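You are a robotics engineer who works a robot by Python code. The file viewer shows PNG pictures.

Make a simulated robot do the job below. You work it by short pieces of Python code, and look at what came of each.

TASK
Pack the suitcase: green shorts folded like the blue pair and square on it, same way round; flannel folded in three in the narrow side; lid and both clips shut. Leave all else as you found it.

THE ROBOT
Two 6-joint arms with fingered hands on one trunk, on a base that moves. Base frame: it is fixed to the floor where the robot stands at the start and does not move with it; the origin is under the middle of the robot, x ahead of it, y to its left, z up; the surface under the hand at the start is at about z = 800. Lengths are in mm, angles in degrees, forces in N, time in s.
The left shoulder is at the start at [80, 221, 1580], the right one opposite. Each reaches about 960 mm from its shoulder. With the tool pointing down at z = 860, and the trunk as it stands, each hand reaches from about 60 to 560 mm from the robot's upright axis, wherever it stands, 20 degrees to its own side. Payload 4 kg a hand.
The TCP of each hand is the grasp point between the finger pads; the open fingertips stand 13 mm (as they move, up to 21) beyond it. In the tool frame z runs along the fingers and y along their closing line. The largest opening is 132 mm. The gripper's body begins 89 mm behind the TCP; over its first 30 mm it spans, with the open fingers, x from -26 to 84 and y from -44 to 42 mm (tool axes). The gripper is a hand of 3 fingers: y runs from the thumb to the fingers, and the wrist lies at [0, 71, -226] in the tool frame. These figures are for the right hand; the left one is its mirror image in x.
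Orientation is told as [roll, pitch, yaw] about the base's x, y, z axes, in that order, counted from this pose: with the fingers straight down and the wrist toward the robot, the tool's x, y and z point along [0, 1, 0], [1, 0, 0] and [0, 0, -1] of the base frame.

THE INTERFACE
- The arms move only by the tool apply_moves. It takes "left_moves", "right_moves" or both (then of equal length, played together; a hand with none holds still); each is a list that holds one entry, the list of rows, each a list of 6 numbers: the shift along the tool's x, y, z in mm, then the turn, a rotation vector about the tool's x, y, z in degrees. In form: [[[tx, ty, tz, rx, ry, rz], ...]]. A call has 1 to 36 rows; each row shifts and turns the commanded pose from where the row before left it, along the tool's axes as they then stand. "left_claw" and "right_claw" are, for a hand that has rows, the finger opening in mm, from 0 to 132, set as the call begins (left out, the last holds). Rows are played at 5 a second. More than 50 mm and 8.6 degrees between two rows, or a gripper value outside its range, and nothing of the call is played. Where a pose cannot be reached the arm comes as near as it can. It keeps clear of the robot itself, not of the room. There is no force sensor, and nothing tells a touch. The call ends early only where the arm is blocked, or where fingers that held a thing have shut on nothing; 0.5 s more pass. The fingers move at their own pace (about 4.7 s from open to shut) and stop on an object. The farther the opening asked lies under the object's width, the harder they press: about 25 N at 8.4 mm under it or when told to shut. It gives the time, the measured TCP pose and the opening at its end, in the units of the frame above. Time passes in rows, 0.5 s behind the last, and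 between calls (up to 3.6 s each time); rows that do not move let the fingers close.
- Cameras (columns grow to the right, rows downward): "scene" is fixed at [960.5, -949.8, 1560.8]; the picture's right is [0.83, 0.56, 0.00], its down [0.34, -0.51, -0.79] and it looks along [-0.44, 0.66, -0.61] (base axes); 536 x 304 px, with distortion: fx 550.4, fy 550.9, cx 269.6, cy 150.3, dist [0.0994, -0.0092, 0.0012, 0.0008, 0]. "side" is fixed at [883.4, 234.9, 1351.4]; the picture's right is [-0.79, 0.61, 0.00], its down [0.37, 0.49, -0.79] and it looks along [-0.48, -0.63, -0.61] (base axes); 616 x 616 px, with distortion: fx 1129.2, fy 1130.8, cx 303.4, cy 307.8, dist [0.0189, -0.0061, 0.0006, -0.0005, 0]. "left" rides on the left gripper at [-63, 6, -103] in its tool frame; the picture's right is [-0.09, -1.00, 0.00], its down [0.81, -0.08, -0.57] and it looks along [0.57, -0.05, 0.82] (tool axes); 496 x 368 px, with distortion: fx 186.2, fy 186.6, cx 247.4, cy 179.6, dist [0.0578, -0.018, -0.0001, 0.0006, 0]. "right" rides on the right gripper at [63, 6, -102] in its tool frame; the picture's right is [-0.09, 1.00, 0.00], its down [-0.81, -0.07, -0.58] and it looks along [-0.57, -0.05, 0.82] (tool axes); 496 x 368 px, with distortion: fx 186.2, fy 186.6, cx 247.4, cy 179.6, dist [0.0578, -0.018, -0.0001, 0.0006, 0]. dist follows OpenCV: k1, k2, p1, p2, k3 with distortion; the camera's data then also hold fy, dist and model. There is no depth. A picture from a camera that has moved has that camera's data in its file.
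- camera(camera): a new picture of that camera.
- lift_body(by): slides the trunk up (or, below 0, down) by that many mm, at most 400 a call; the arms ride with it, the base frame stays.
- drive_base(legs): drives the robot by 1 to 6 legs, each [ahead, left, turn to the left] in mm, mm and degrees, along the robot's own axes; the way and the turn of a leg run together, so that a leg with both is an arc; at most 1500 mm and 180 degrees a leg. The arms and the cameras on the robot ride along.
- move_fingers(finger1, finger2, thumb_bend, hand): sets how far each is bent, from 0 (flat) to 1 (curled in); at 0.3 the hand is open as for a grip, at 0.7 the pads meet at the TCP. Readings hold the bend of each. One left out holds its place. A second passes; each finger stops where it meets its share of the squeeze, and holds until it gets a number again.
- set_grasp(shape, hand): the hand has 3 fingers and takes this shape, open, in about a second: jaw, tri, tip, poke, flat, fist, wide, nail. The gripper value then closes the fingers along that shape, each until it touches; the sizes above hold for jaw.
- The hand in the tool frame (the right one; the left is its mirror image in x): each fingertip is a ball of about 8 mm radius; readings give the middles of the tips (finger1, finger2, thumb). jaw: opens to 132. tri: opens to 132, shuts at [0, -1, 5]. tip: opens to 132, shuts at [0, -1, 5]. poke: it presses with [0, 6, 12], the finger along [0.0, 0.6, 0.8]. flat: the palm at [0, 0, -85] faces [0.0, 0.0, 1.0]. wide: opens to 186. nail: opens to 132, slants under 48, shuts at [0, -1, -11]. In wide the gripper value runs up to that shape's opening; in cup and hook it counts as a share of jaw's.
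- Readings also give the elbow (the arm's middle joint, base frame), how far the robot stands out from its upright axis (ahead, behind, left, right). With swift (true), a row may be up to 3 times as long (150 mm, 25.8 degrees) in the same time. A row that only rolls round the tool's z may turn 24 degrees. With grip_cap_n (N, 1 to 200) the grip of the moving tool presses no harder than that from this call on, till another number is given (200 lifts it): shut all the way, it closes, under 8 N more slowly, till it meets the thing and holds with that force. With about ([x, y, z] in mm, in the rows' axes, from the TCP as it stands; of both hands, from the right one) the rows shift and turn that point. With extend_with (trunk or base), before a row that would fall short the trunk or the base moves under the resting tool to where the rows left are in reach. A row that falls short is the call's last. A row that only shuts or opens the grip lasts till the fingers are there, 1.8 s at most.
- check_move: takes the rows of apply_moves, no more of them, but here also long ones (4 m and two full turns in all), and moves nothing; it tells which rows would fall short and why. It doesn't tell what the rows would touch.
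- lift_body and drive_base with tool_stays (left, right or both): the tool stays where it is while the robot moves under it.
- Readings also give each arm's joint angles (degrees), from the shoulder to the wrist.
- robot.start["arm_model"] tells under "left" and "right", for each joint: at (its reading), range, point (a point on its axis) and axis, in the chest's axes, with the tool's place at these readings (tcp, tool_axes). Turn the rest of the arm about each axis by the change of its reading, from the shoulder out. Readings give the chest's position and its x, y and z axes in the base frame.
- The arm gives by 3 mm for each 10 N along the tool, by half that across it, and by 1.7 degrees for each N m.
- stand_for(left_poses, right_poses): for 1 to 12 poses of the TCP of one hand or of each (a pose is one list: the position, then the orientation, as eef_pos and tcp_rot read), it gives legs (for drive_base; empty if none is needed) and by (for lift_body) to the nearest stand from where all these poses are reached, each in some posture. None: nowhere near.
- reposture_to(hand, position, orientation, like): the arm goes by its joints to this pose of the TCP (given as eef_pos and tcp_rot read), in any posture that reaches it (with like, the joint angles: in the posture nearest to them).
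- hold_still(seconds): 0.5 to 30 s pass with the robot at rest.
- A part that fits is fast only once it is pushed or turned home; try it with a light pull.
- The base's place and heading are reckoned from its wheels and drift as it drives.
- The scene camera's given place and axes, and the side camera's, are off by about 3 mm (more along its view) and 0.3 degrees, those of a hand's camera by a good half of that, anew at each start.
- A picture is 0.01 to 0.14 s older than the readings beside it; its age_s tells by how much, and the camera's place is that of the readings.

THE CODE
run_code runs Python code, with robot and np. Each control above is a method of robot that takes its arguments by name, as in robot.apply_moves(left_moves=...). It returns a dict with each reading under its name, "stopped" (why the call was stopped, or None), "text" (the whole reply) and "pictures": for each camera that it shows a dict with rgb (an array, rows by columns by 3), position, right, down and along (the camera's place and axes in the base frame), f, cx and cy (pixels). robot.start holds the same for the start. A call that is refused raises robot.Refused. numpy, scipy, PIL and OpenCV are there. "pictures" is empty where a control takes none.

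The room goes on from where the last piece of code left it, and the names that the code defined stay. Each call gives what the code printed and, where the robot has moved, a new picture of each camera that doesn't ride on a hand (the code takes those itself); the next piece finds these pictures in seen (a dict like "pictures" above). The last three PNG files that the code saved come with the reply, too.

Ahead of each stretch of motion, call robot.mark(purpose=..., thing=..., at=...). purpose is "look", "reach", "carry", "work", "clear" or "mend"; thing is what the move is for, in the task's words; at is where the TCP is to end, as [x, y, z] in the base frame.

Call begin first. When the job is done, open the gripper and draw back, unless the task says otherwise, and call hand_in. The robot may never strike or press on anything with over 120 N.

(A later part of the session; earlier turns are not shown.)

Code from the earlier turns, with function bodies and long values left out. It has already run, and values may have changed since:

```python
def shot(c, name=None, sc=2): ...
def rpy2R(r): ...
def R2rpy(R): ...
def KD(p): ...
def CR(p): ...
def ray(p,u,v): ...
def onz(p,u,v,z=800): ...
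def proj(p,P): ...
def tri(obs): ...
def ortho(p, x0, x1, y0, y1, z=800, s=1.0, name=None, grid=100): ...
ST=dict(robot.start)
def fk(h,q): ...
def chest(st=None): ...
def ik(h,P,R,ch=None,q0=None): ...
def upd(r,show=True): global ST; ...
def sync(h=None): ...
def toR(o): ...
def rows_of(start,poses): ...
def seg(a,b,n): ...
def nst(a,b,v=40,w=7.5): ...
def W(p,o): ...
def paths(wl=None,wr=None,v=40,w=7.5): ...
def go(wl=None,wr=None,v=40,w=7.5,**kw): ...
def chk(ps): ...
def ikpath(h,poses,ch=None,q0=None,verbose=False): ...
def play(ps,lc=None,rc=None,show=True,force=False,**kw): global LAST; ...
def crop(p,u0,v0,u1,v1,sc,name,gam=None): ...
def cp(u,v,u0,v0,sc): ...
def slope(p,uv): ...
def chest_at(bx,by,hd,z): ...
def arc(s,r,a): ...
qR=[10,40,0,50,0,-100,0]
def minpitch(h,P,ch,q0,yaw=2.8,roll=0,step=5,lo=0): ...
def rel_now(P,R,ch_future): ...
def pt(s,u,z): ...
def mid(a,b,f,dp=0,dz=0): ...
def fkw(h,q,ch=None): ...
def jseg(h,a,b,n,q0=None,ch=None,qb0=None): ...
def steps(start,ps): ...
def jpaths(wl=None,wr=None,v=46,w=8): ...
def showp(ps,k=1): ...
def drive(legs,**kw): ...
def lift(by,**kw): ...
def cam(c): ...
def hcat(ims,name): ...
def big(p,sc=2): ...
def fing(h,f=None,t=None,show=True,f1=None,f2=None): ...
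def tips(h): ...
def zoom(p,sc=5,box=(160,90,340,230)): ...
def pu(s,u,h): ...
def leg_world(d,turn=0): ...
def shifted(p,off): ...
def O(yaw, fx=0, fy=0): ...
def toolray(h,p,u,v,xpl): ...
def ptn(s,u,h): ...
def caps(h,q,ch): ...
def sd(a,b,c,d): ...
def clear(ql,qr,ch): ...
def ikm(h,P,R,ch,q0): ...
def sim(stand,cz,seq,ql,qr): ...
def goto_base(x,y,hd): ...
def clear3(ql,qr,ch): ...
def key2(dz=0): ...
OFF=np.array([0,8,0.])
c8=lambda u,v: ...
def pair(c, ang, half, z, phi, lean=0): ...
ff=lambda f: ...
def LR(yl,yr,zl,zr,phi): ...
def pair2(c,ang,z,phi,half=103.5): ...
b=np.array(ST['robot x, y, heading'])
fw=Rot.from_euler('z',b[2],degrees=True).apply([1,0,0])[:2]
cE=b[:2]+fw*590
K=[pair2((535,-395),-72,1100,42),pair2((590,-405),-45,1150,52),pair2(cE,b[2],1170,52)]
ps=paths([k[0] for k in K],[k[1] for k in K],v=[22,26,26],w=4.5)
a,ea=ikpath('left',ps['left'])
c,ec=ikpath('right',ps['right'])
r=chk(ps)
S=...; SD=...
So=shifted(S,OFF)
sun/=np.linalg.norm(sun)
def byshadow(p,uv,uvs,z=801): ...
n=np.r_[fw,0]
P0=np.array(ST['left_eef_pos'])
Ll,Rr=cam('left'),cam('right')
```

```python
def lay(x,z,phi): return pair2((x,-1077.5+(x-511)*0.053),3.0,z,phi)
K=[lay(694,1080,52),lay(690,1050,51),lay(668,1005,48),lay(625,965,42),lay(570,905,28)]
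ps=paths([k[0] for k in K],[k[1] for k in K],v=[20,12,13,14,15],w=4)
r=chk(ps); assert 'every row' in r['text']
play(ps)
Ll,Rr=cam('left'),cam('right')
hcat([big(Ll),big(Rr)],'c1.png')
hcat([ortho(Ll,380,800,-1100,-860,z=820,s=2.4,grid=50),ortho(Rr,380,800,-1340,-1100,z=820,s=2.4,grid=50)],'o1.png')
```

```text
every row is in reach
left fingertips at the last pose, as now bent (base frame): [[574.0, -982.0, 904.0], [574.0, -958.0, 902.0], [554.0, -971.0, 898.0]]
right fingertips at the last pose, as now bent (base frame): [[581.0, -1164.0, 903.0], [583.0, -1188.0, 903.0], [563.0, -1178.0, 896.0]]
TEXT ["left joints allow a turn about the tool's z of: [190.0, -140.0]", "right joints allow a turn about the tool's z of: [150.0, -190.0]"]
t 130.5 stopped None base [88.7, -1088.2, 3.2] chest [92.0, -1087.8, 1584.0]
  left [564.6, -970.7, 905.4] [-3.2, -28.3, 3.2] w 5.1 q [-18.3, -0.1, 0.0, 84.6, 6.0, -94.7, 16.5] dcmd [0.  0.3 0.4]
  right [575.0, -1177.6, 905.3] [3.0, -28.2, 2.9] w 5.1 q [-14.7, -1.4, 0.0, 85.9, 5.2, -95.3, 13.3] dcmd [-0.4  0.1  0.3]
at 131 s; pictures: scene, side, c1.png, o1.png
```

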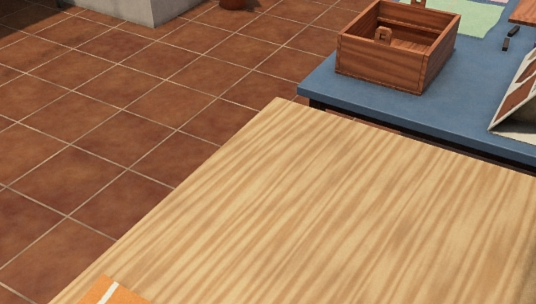

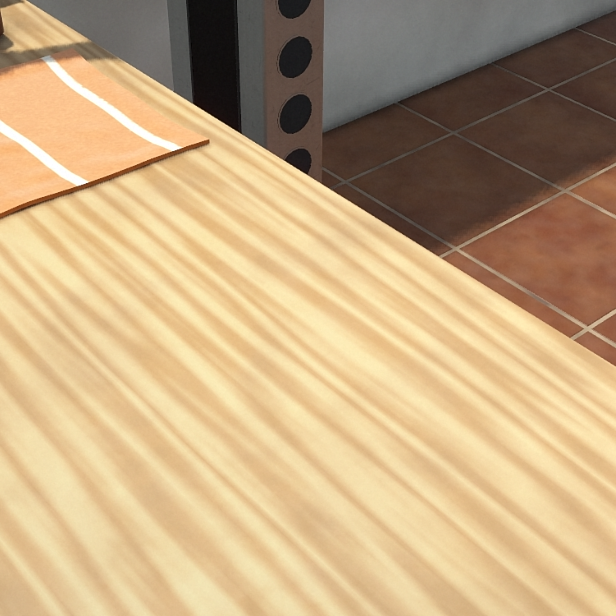

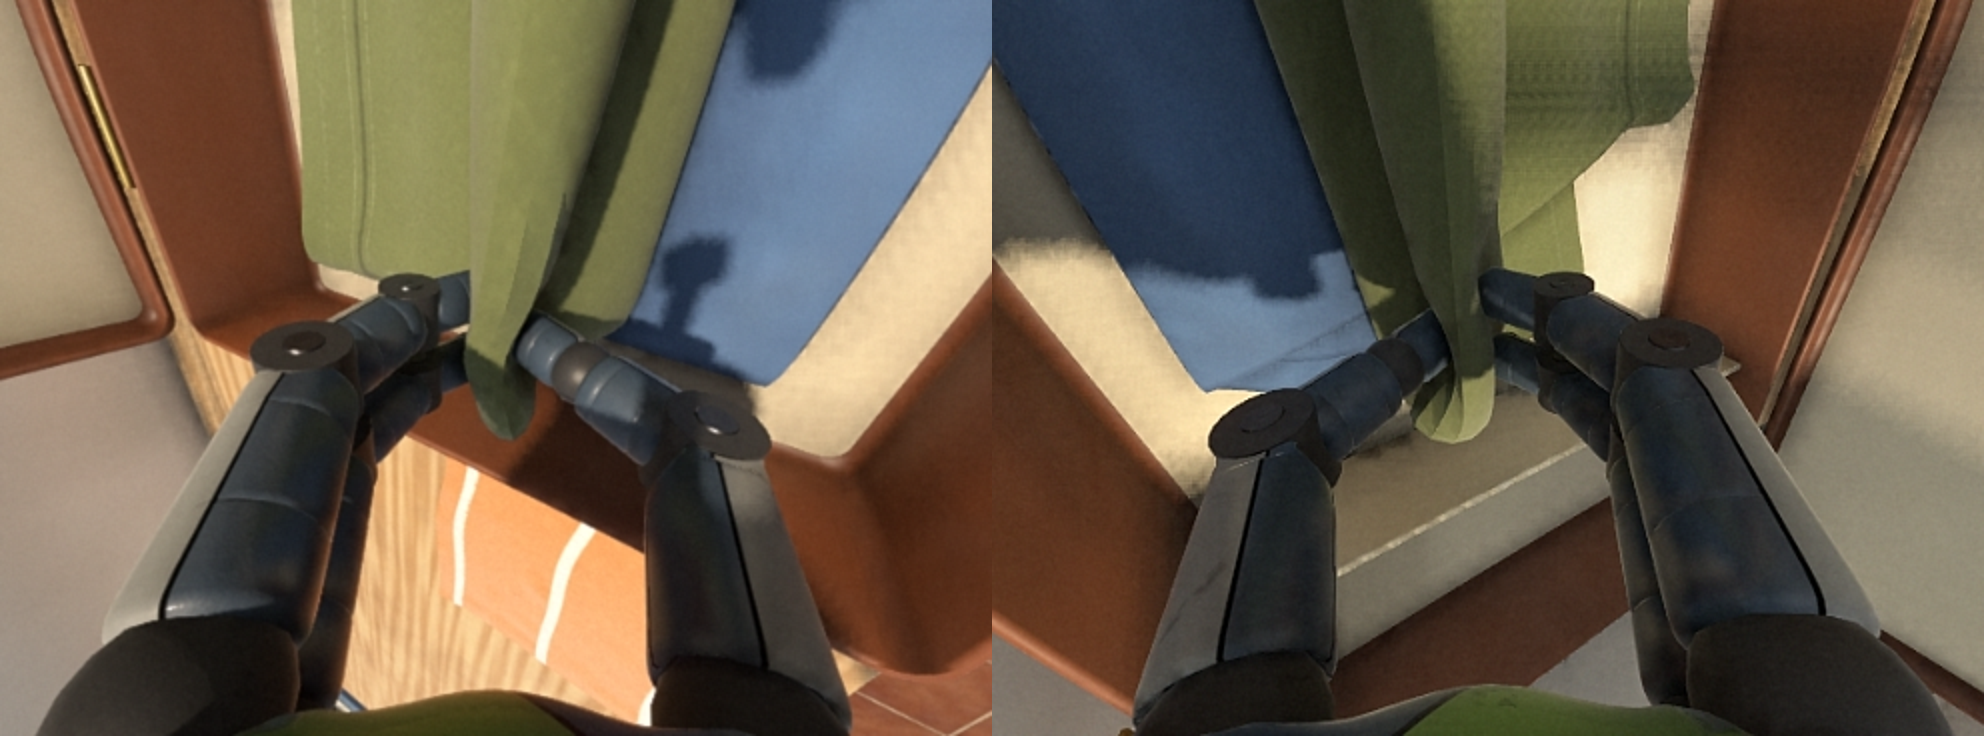

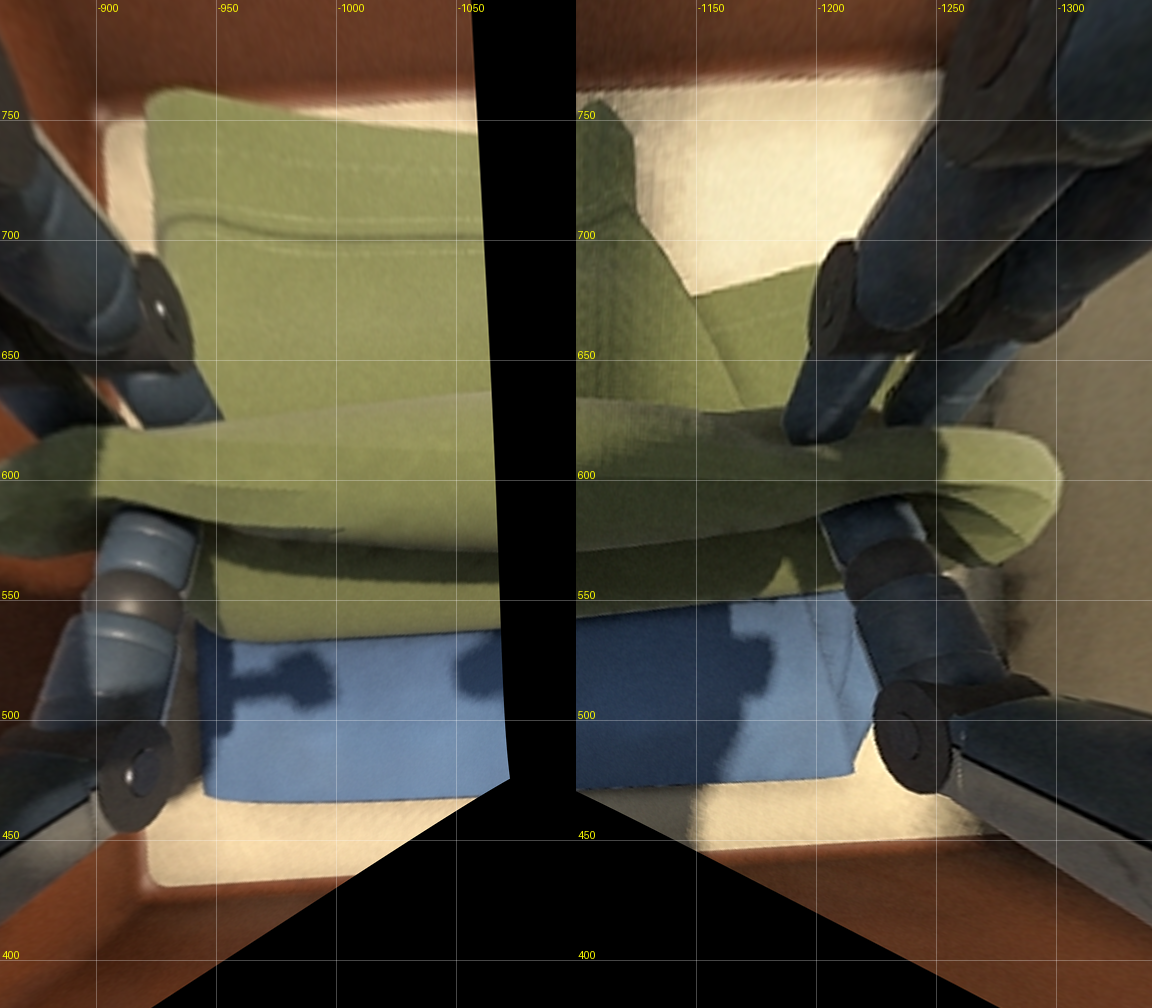

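```python
K=[lay(535,872,17),lay(511,850,9)]
ps=paths([k[0] for k in K],[k[1] for k in K],v=[13,8],w=4)
r=chk(ps); assert 'every row' in r['text']
play(ps); tips('left');tips('right')
Ll,Rr=cam('left'),cam('right')
hcat([big(Ll),big(Rr)],'c1.png')
hcat([ortho(Ll,380,800,-1100,-860,z=828,s=2.4,grid=50),ortho(Rr,380,800,-1340,-1100,z=828,s=2.4,grid=50)],'o1.png')
```

```text
every row is in reach
left fingertips at the last pose, as now bent (base frame): [[515.0, -985.0, 846.0], [513.0, -961.0, 845.0], [494.0, -974.0, 846.0]]
right fingertips at the last pose, as now bent (base frame): [[520.0, -1168.0, 847.0], [523.0, -1192.0, 845.0], [501.0, -1181.0, 845.0]]
TEXT ["left joints allow a turn about the tool's z of: [190.0, -140.0]", "right joints allow a turn about the tool's z of: [150.0, -180.0]"]
t 133.4 stopped None base [88.7, -1088.1, 3.2] chest [91.1, -1087.4, 1584.0]
  left [505.1, -974.0, 851.4] [-3.2, -9.2, 2.9] w 5.3 q [-17.5, 5.4, 0.0, 68.9, 11.4, -103.1, 15.6] dcmd [-0.5  0.1  1.4]
  right [515.8, -1180.7, 851.7] [2.8, -9.0, 3.1] w 4.8 q [-14.0, 4.2, 0.0, 70.4, 9.6, -104.2, 12.7] dcmd [-0.6  0.2  1.7]
left t 133.4 bend [0.7, 0.7, 0.66] w 5.3 tool [[-11.8, 6.7, 5.8], [12.3, 6.9, 6.0], [0.1, -11.7, 1.4]] world [[513.1, -985.7, 847.4], [512.4, -961.7, 845.9], [493.8, -974.6, 848.1]] dcmd [-0.5  0.1  1.4]
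right t 133.4 bend [0.71, 0.71, 0.65] w 4.8 tool [[12.1, 4.3, 5.6], [-11.6, 5.4, 4.6], [-0.2, -14.6, 3.3]] world [[520.2, -1168.1, 847.4], [522.5, -1191.7, 847.4], [501.9, -1181.5, 846.2]] dcmd [-0.6  0.2  1.7]
at 134 s; pictures: scene, side, c1.png, o1.png
```

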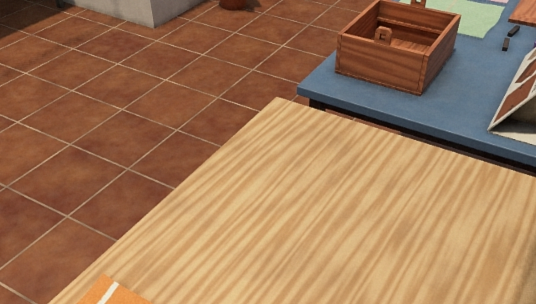

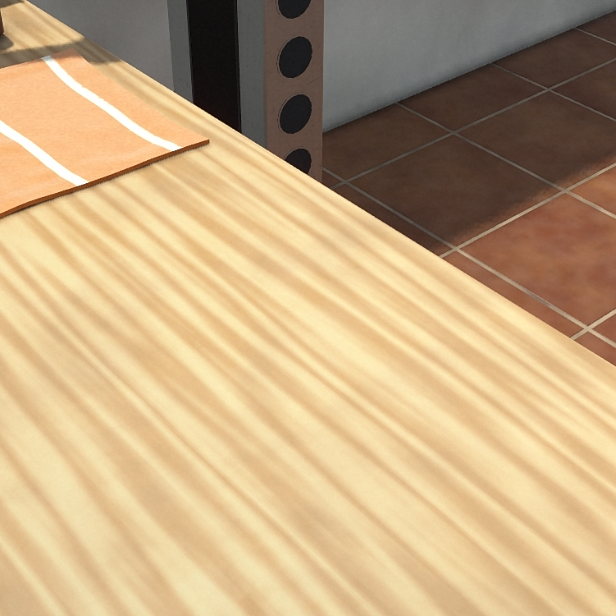

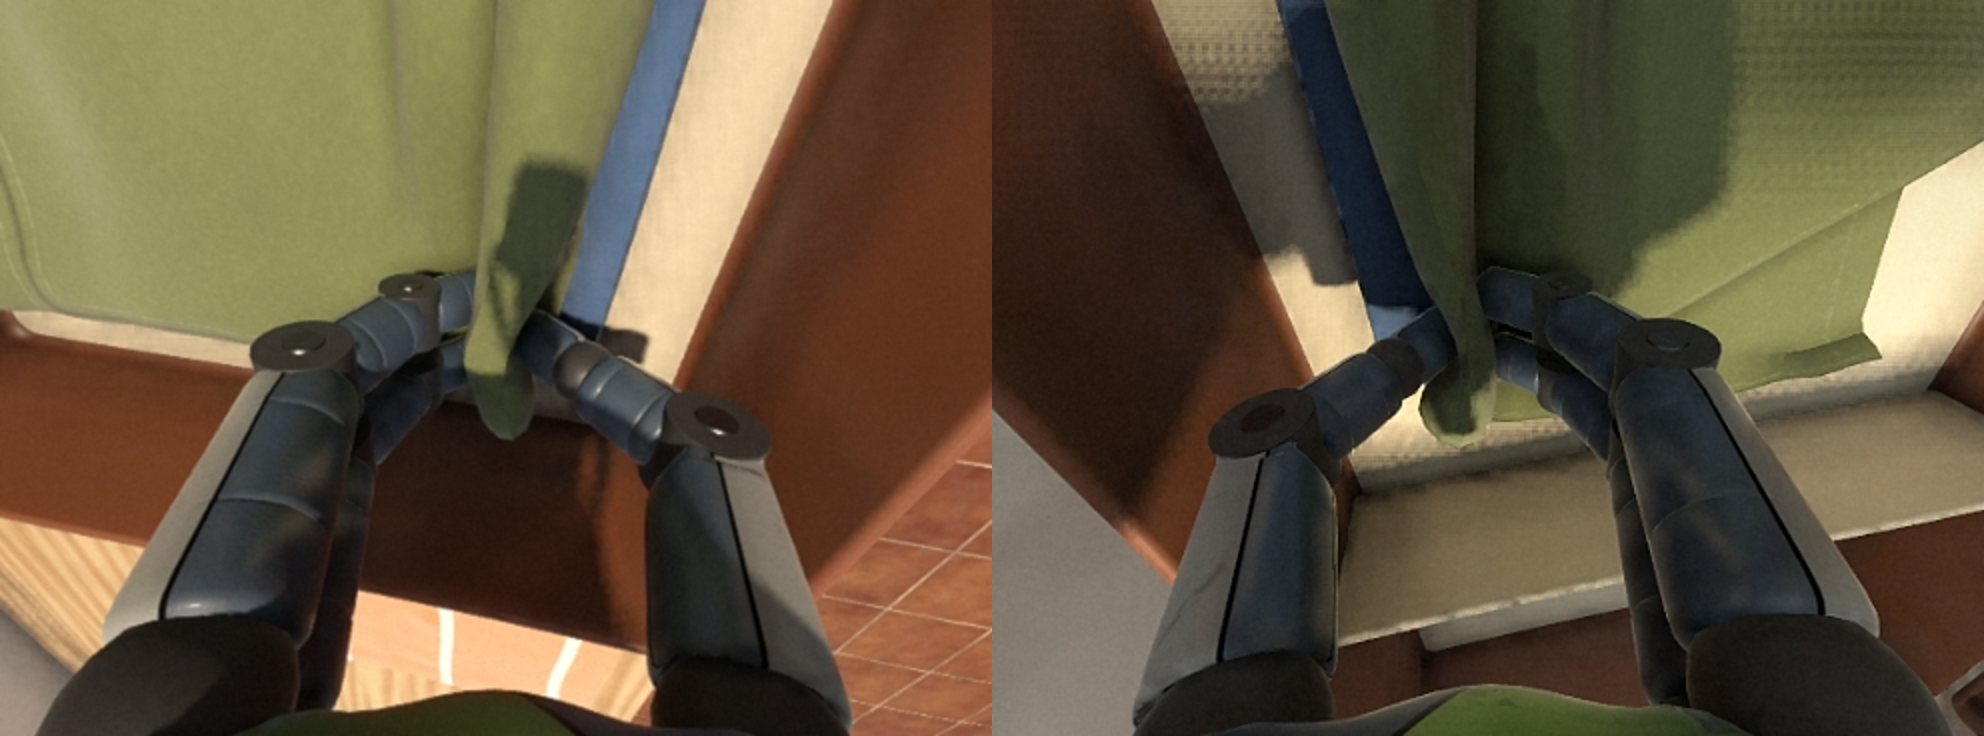

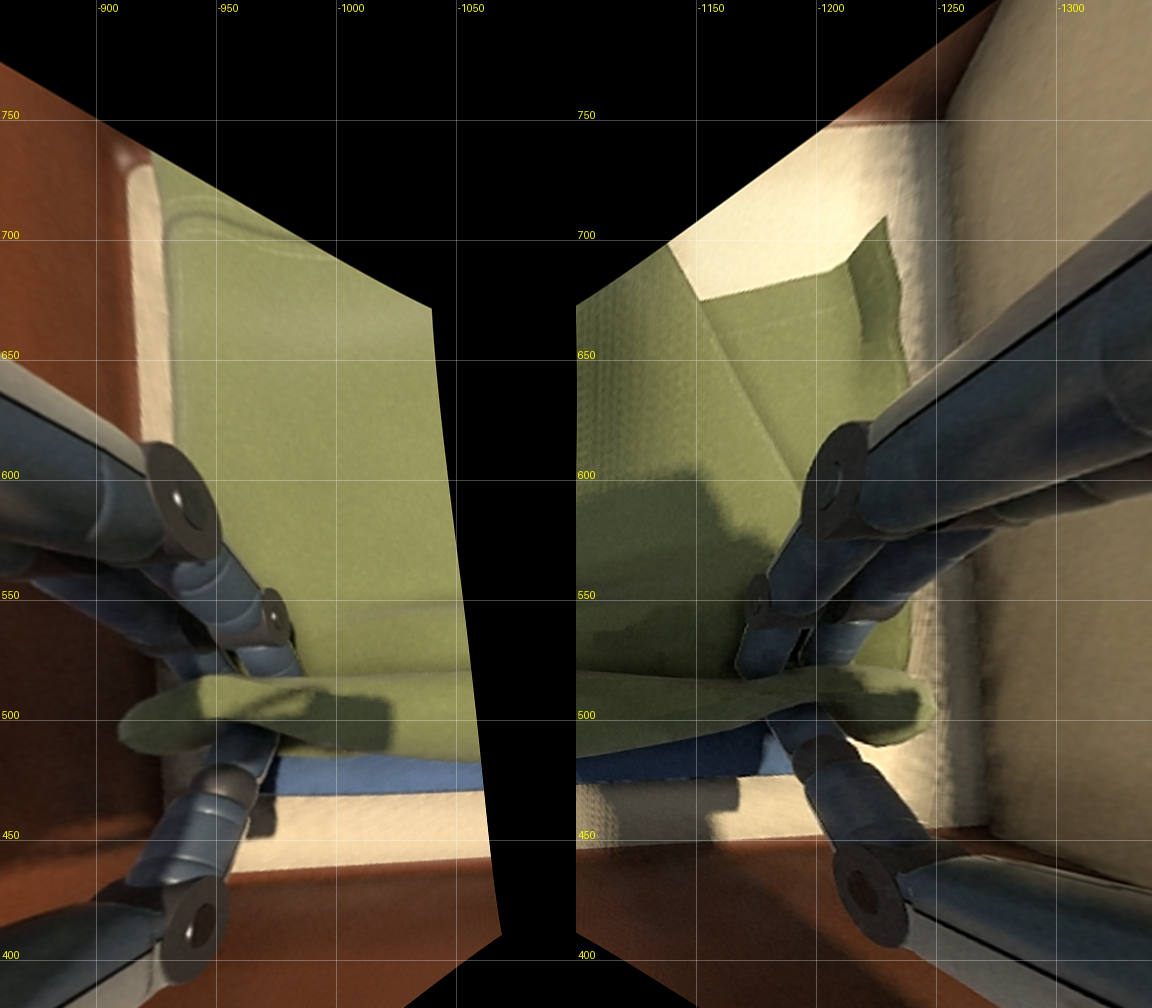

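```python
robot.mark(purpose='clear',thing='green shorts',at=[490,-975,1010])
K=[lay(510,850,9),lay(510,851,9),lay(510,855,9),lay(510,860,9),lay(509,865,9),lay(507,871,10),lay(503,880,12),lay(498,893,15),lay(494,915,19),lay(492,945,24),lay(492,978,29),lay(492,1010,34)]
ps={'left':[k[0] for k in K],'right':[k[1] for k in K]}
r=chk(ps); assert 'every row' in r['text']
play(ps,lc=56,rc=56)
Ll,Rr=cam('left'),cam('right'); Lcase,Rcase=Ll,Rr
hcat([big(Ll),big(Rr)],'c1.png')
hcat([ortho(Ll,380,800,-1100,-860,z=830,s=2.4,grid=50),ortho(Rr,380,800,-1340,-1080,z=830,s=2.4,grid=50)],'o1.png')
```

```text
every row is in reach
left fingertips at the last pose, as now bent (base frame): [[496.0, -986.0, 1010.0], [495.0, -962.0, 1008.0], [477.0, -975.0, 1002.0]]
right fingertips at the last pose, as now bent (base frame): [[502.0, -1169.0, 1009.0], [505.0, -1192.0, 1008.0], [486.0, -1182.0, 999.0]]
TEXT ["left joints allow a turn about the tool's z of: [200.0, -130.0]", "right joints allow a turn about the tool's z of: [140.0, -190.0]"]
t 137.8 stopped None base [88.7, -1088.2, 3.2] chest [91.0, -1087.7, 1584.0]
  left [486.3, -974.6, 1010.9] [-2.9, -34.1, 2.9] w 56.6 q [-25.0, -15.5, 0.0, 116.0, 4.6, -104.8, 24.0] dcmd [-0.3  0.5  0.9]
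  right [497.1, -1181.3, 1010.1] [3.0, -34.1, 3.0] w 56.2 q [-20.2, -17.1, 0.0, 117.1, 4.4, -104.7, 19.5] dcmd [-0.3  0.6  0.1]
at 138 s; pictures: scene, side, c1.png, o1.png
```

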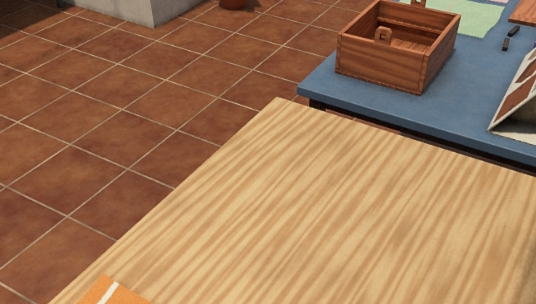

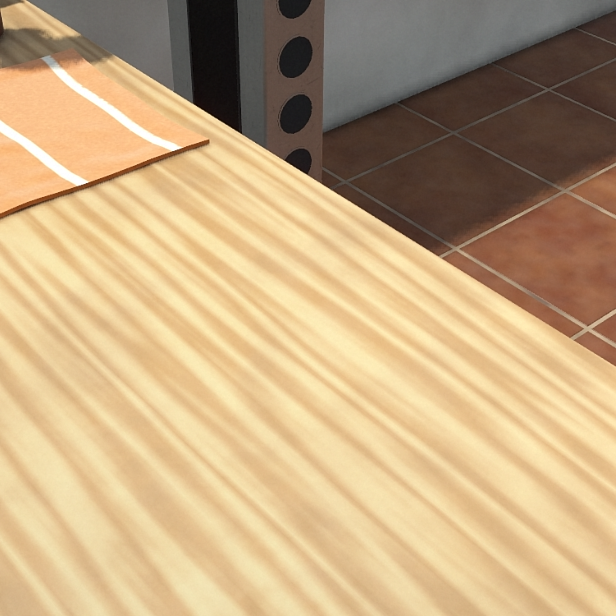

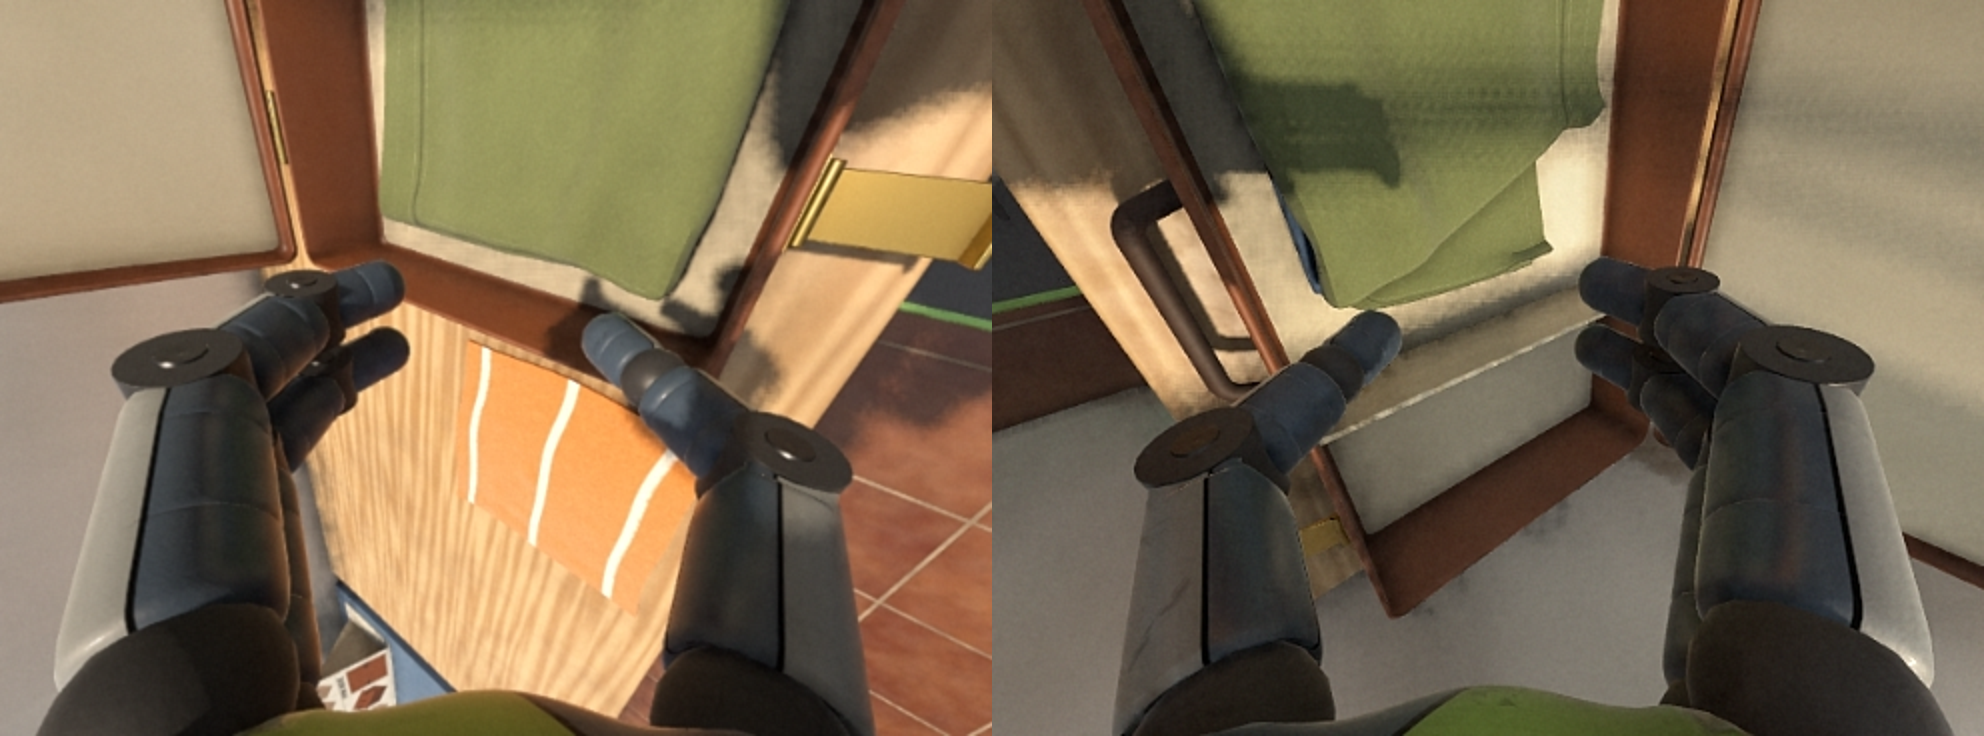

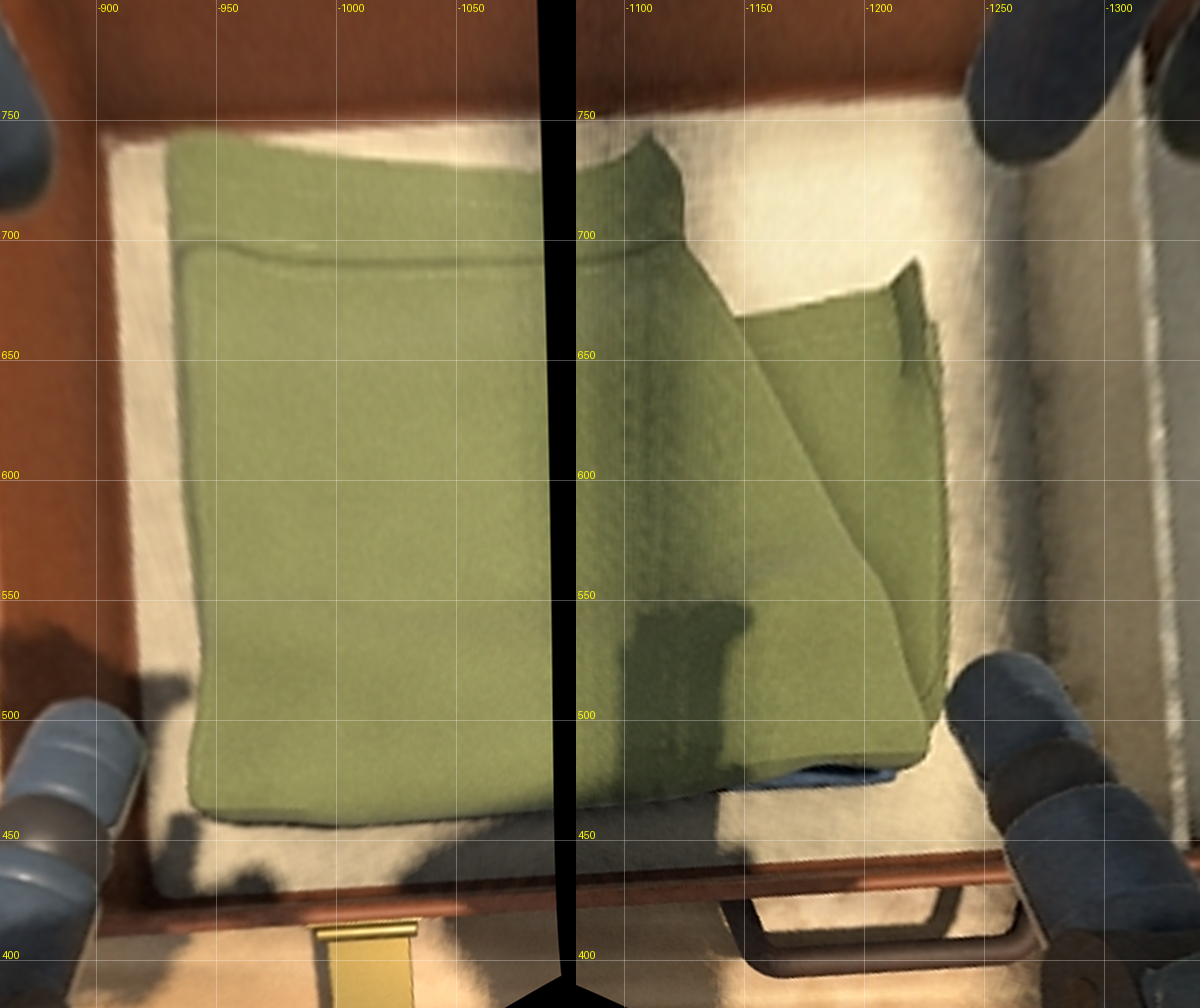

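```python
hcat([ortho(Lcase,330,700,-900,-540,z=807,s=2.2,grid=50),ortho(Rcase,380,830,-1540,-1230,z=808,s=1.8,grid=50)],'o1.png')
for bx in(110,150):
  for cz in(1584,1545):
    ch=chest_at(bx,-712,2.6,cz)
    print(bx,cz,[minpitch('right',np.array([x,-805,z]),ch,qR,step=3,lo=6) for x,z in[(388,815),(400,850),(460,888),(510,860),(528,822),(580,880),(622,812),(610,850),(545,890),(490,860),(475,830)]])
print('place')
for stand in[(140,-1185,-20),(170,-1190,-10),(150,-1200,-5),(200,-1200,-15)]:
  for cz in(1584,1520,1480):
    seq=[pair((620,-1358),-87,95,z,phi,3) for z,phi in[(835,10),(900,15),(1000,30)]]
    print(stand,cz,sim(stand,cz,seq,[-17,21,0,68,-22,-105,-61],[-41,-6,0,101,24,-82,113]))
```

```text
110 1584 [6, 3, -6, 0, 6, 6, -9, 0, -6, 0, 6]
110 1545 [3, -6, -15, -9, 3, -12, 0, 6, -15, -9, -3]
150 1584 [6, 3, -6, 0, 6, -3, 0, 6, -9, 0, 6]
150 1545 [3, -3, -12, -9, 0, -12, 6, -3, -15, -9, -3]
place
(140, -1185, -20) 1584 [(45, 0, -6), (0, 0, 11), (0, 0, 11)]
(140, -1185, -20) 1520 [(10, 0, 5), (0, 0, 11), (0, 0, 11)]
(140, -1185, -20) 1480 [(0, 0, 11), (0, 0, 11), (9, 0, 13)]
(170, -1190, -10) 1584 [(54, 0, -6), (9, 0, 5), (0, 0, 11)]
(170, -1190, -10) 1520 [(20, 0, 1), (0, 0, 11), (0, 0, 11)]
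(170, -1190, -10) 1480 [(0, 0, 11), (0, 0, 11), (4, 0, 12)]
(150, -1200, -5) 1584 [(73, 0, -6), (29, 0, -5), (0, 0, 11)]
(150, -1200, -5) 1520 [(39, 0, -6), (0, 0, 11), (0, 0, 11)]
(150, -1200, -5) 1480 [(20, 0, 0), (0, 0, 11), (0, 0, 11)]
(200, -1200, -15) 1584 [(24, 0, 1), (0, 0, 11), (0, 0, 11)]
(200, -1200, -15) 1520 [(0, 0, 11), (0, 0, 11), (0, 0, 11)]
(200, -1200, -15) 1480 [(0, 0, 11), (0, 0, 11), (22, 0, 16)]
at 138 s; pictures: o1.png
```

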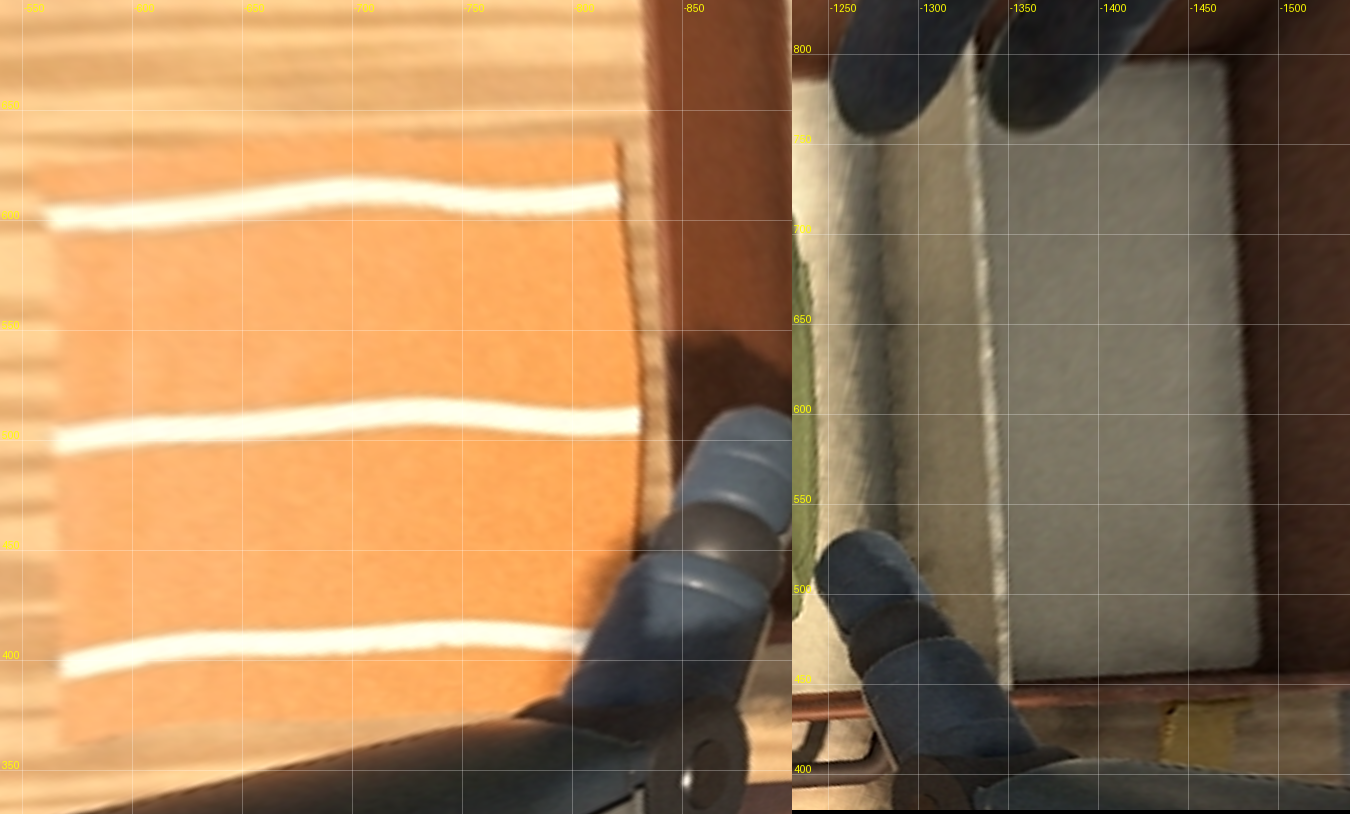

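```python
robot.mark(purpose='reach',thing='flannel (near edge)',at=[385,-595,818])
drive([goto_base(165,-705,2.2)])
FA=(cam('left'),cam('right'))
PS=2.0
def fl(x,z,phi,half=103,yc=-696,lean=0): return pair((x,yc+(x-380)*0.035),PS,half,z,phi,lean)
a,b=fl(388,865,12)
ps=jpaths([a],[b],v=35); showp(ps,2)
play(ps,lc=30,rc=30); tips('left');tips('right')
Ll,Rr=cam('left'),cam('right')
hcat([ortho(FA[0],330,680,-720,-530,z=807,s=2.4,grid=50),ortho(FA[1],330,680,-880,-690,z=807,s=2.4,grid=50)],'o2.png')
hcat([ortho(Ll,330,480,-680,-540,z=807,s=5,grid=20),ortho(Rr,330,480,-860,-720,z=807,s=5,grid=20)],'o1.png')
hcat([big(Ll),big(Rr)],'c1.png')
```

```text
t 140.5 stopped None base [169.0, -704.3, 2.6] chest [164.8, -708.8, 1584.0]
  left [562.8, -600.4, 1010.8] [-2.8, -34.2, 1.9] w 56.6 q [-24.8, -15.4, 0.0, 115.8, 4.7, -104.7, 23.8] dcmd [0. 0. 0.]
  right [570.1, -807.8, 1010.2] [3.2, -34.1, 2.0] w 56.2 q [-20.1, -17.0, 0.0, 117.1, 4.4, -104.8, 19.4] dcmd [0. 0. 0.]
['stands out: [450.0, 290.0, 310.0, 320.0]']
left 7
   [ 541. -605.  987.] [ -3. -31.   2.]
   [ 493. -608.  942.] [ -3. -25.   2.]
   [ 440. -604.  901.] [ -2. -18.   2.]
   [ 384. -593.  865.] [  0. -12.   2.]
right 7
   [ 548. -799.  987.] [  4. -31.   2.]
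   [ 500. -789.  942.] [  3. -25.   2.]
   [ 447. -788.  901.] [  2. -18.   2.]
   [ 392. -799.  865.] [  0. -12.   2.]
TEXT ["left joints allow a turn about the tool's z of: [220.0, -110.0]", "right joints allow a turn about the tool's z of: [110.0, -220.0]"]
t 142.6 stopped None base [169.0, -703.8, 2.6] chest [164.7, -704.6, 1584.0]
  left [384.2, -590.1, 865.1] [0.1, -12.0, 2.1] w 30.2 q [-34.8, -24.0, 0.0, 99.0, 15.6, -98.2, 33.7] dcmd [-0.2  2.7  0.1]
  right [391.5, -796.7, 864.9] [-0.2, -12.3, 2.1] w 30.0 q [-36.2, -23.8, 0.0, 98.8, 16.1, -97.7, 35.5] dcmd [-0.1  2.  -0.1]
left t 142.6 bend [0.61, 0.61, 0.61] w 30.2 tool [[-11.8, 23.2, 5.3], [11.6, 23.0, 4.8], [0.7, -24.2, 4.3]] world [[408.4, -601.0, 864.7], [407.3, -577.6, 865.2], [361.4, -590.2, 855.9]] dcmd [-0.2  2.7  0.1]
right t 142.6 bend [0.61, 0.61, 0.61] w 30.0 tool [[11.4, 23.6, 5.0], [-12.3, 22.7, 5.4], [0.4, -23.5, 3.2]] world [[415.2, -784.4, 865.0], [415.3, -808.2, 864.5], [369.2, -797.1, 856.8]] dcmd [-0.1  2.  -0.1]
at 143 s; pictures: scene, side, o2.png, o1.png, c1.png
```

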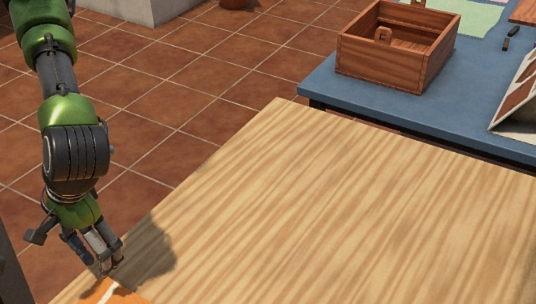

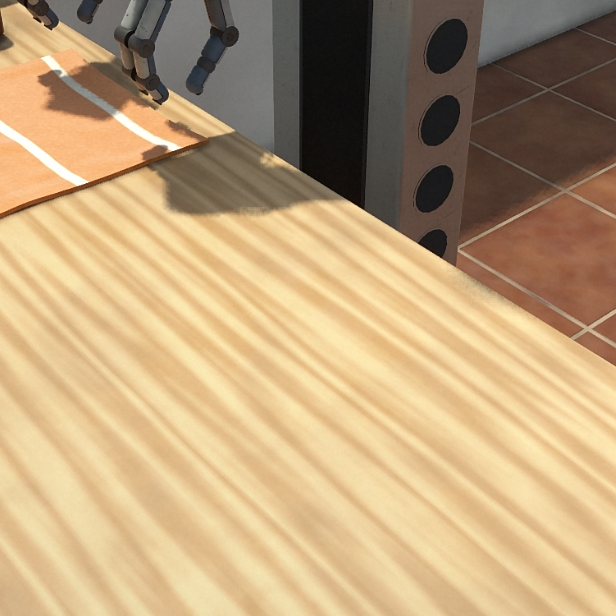

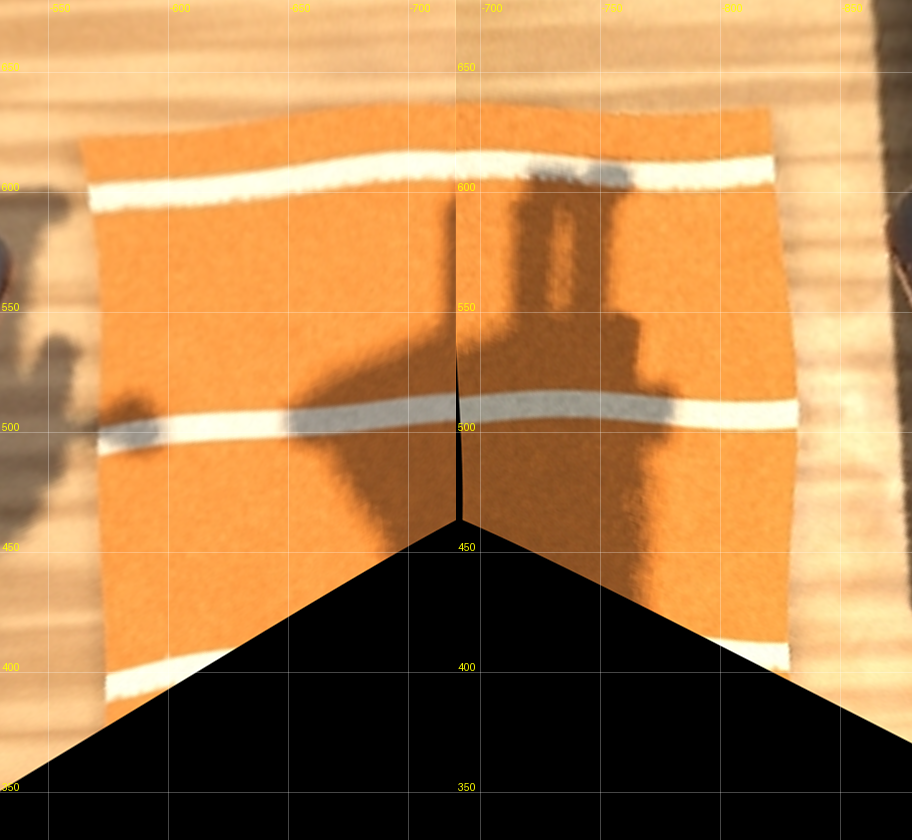

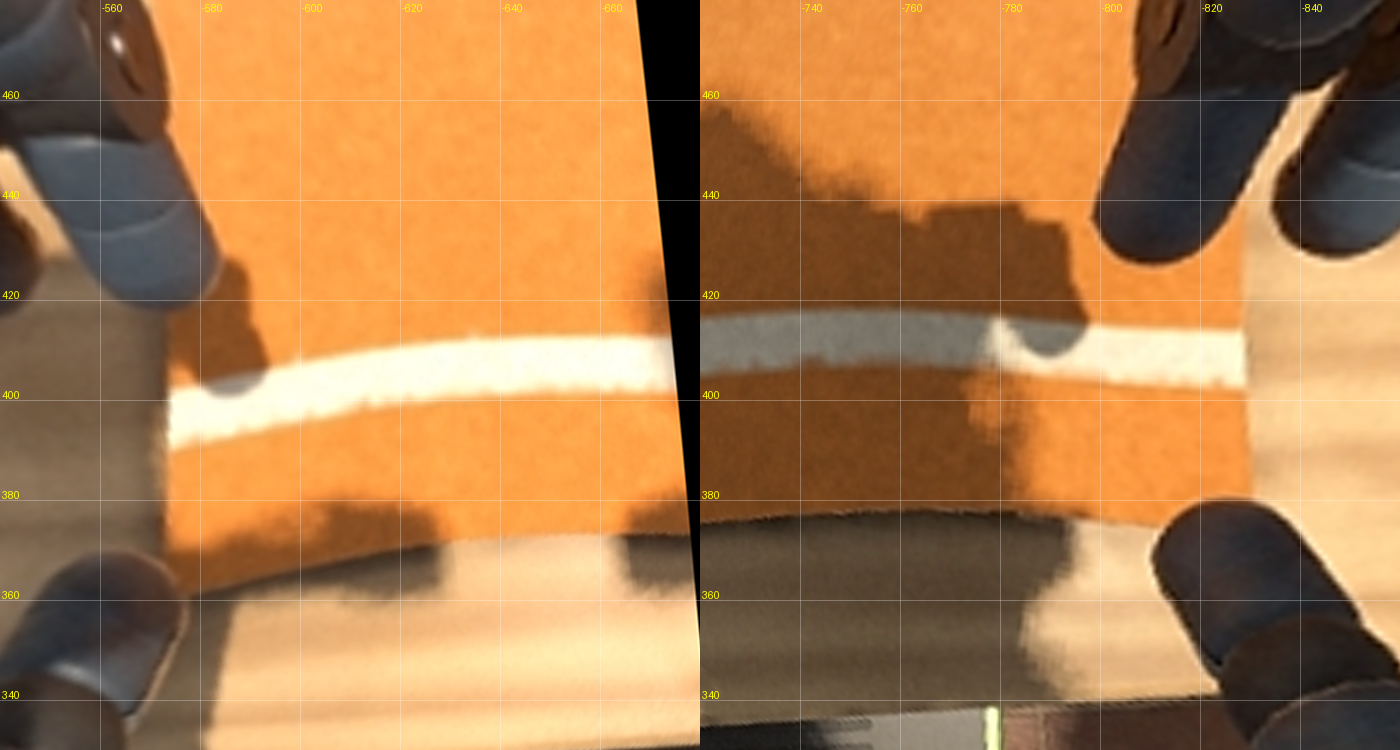

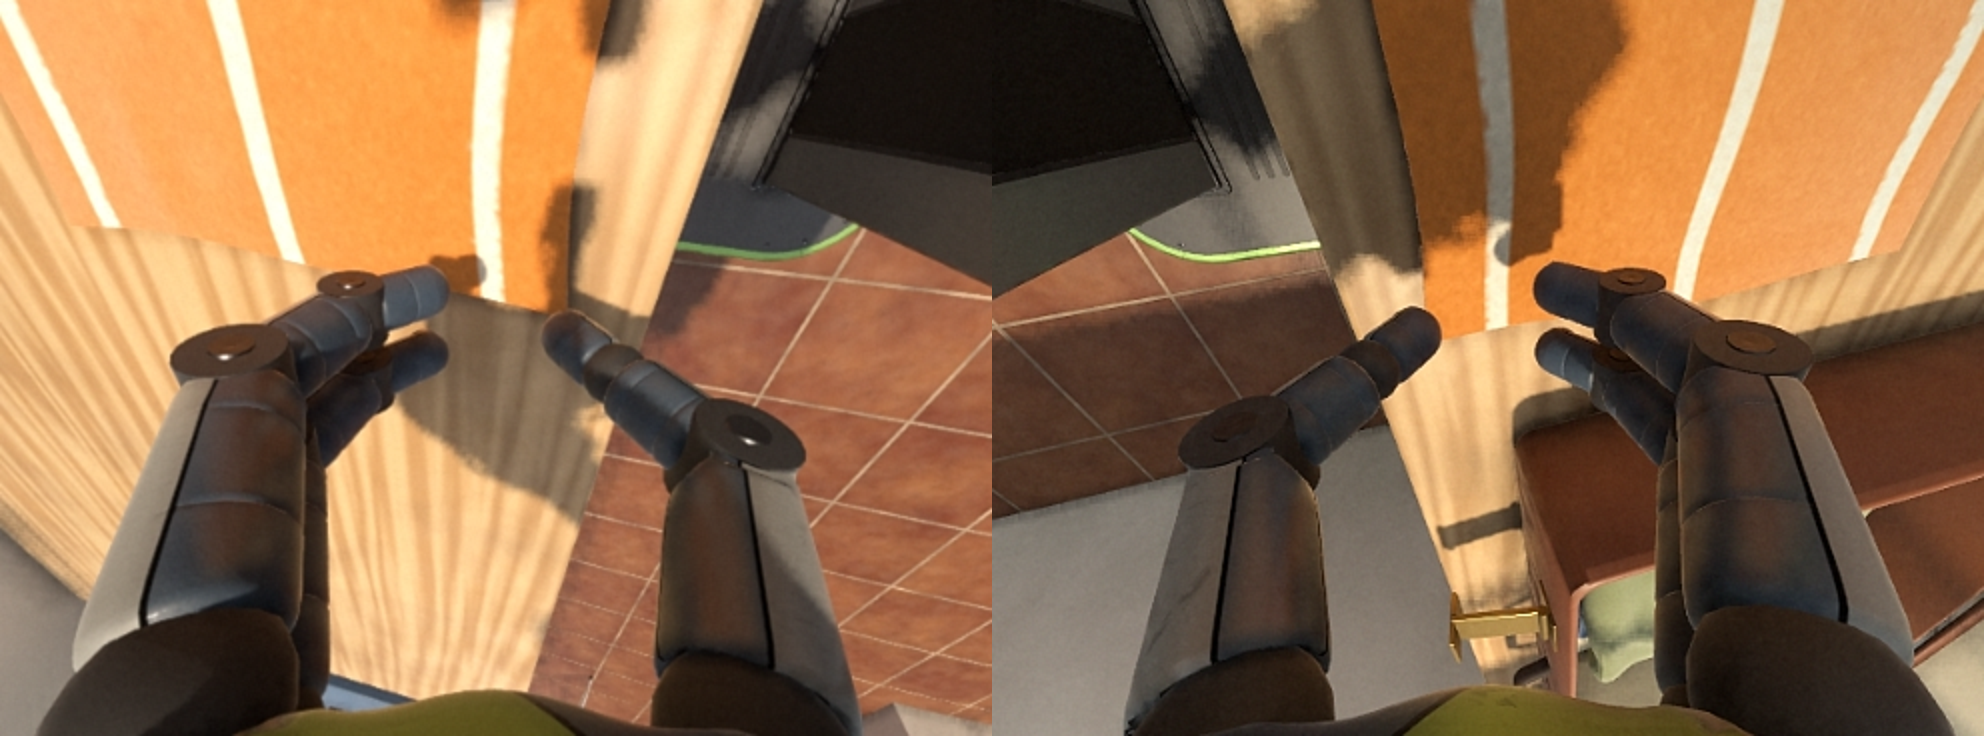

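```python
def FL(dx,z,phi,xl=366,xr=376,yl=-603,yr=-803,half=None): return W([xl+dx,yl,z],[0,-phi,3.5]),W([xr+dx,yr,z],[0,-phi,2.0])
k1,k2=FL(7,830,6),FL(7,815.7,4)
go([k1[0],k2[0]],[k1[1],k2[1]],v=[18,8]); tips('left');tips('right')
k3=FL(21,816,9)
play({'left':seg(k2[0],k3[0],5)+[k3[0]],'right':seg(k2[1],k3[1],5)+[k3[1]]},lc=0,rc=0); tips('left');tips('right')
A=(cam('left'),cam('right'))
robot.mark(purpose='work',thing='flannel (fold near third)',at=[520,-598,822])
k4,k5=FL(22,824,9),FL(32,850,9)
go([k4[0],k5[0]],[k4[1],k5[1]],v=[8,14]); tips('left');tips('right')
Ll,Rr=cam('left'),cam('right');SD=cam('side')
hcat([zoom(A[0]),zoom(A[1])],'c1.png');hcat([big(Ll),big(Rr)],'c2.png'); zoom(SD,5,(0,0,280,230)).save('c3.png')
```

```text
TEXT ["left joints allow a turn about the tool's z of: [210.0, -110.0]", "right joints allow a turn about the tool's z of: [120.0, -210.0]"]
t 144.8 stopped None base [169.0, -703.8, 2.6] chest [164.7, -704.3, 1584.1]
  left [372.8, -600.6, 816.1] [0.0, -3.8, 3.6] w 30.0 q [-33.4, -17.2, 0.0, 84.2, 19.8, -97.5, 31.9] dcmd [-0.2  2.4  0.4]
  right [383.4, -800.7, 816.6] [0.0, -4.0, 2.0] w 30.0 q [-31.4, -17.7, 0.0, 84.7, 18.1, -98.3, 29.2] dcmd [0.4 2.3 0.9]
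left t 144.8 bend [0.61, 0.61, 0.61] w 30.0 tool [[-12.1, 22.8, 5.8], [11.6, 23.0, 4.8], [0.7, -24.2, 4.3]] world [[396.6, -611.2, 811.8], [395.3, -587.6, 812.8], [348.9, -601.4, 810.2]] dcmd [-0.2  2.4  0.4]
right t 144.8 bend [0.61, 0.61, 0.61] w 30.0 tool [[11.4, 23.6, 5.0], [-12.3, 22.7, 5.4], [0.4, -23.5, 3.2]] world [[406.9, -788.5, 813.3], [406.8, -812.2, 812.8], [360.2, -801.1, 811.8]] dcmd [0.4 2.3 0.9]
TEXT ["left joints allow a turn about the tool's z of: [220.0, -110.0]", "right joints allow a turn about the tool's z of: [120.0, -210.0]"]
t 146.6 stopped None base [169.0, -703.8, 2.6] chest [164.5, -704.4, 1584.2]
  left [387.4, -600.9, 817.5] [-0.1, -9.1, 3.7] w 0.0 q [-34.6, -18.3, 0.0, 86.0, 17.7, -93.3, 33.0] dcmd [0.4 2.1 1.5]
  right [397.5, -800.1, 817.5] [-0.2, -9.1, 2.0] w 0.0 q [-32.4, -18.8, 0.0, 86.4, 16.0, -94.2, 30.1] dcmd [0.5 2.9 1.5]
left t 146.6 bend [0.71, 0.71, 0.7] w 0.0 tool [[-11.7, 5.7, 5.4], [12.2, 4.9, 6.0], [-0.1, -10.9, 5.3]] world [[394.6, -612.2, 813.1], [392.4, -588.4, 812.3], [377.5, -601.6, 810.5]] dcmd [0.4 2.1 1.5]
right t 146.6 bend [0.7, 0.7, 0.7] w 0.0 tool [[12.0, 5.6, 6.4], [-12.1, 6.7, 7.2], [-0.1, -9.8, 5.9]] world [[403.6, -787.9, 812.0], [405.7, -811.9, 811.5], [388.8, -800.5, 810.1]] dcmd [0.5 2.9 1.5]
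TEXT ["left joints allow a turn about the tool's z of: [210.0, -110.0]", "right joints allow a turn about the tool's z of: [120.0, -210.0]"]
t 148.2 stopped None base [169.0, -703.8, 2.6] chest [164.8, -704.5, 1584.0]
  left [397.8, -600.4, 848.8] [-0.1, -8.9, 3.7] w 0.0 q [-33.0, -19.2, 0.0, 92.5, 17.2, -99.2, 33.3] dcmd [-0.2  2.6 -1.2]
  right [408.1, -800.6, 850.5] [-0.1, -9.0, 2.0] w 0.0 q [-30.7, -19.8, 0.0, 93.3, 15.6, -100.3, 30.2] dcmd [0.1 2.4 0.5]
left t 148.2 bend [0.72, 0.71, 0.7] w 0.0 tool [[-11.8, 4.5, 4.9], [12.5, 4.0, 4.2], [-0.1, -8.2, 3.9]] world [[403.8, -611.8, 844.7], [401.6, -587.6, 845.2], [390.3, -601.0, 843.7]] dcmd [-0.2  2.6 -1.2]
right t 148.2 bend [0.72, 0.7, 0.7] w 0.0 tool [[12.9, 3.5, 6.7], [-12.1, 5.8, 6.0], [-0.5, -8.4, 4.5]] world [[412.2, -787.6, 844.4], [415.2, -812.5, 845.5], [400.5, -801.4, 844.7]] dcmd [0.1 2.4 0.5]
at 148 s; pictures: scene, side, c1.png, c2.png, c3.png
```

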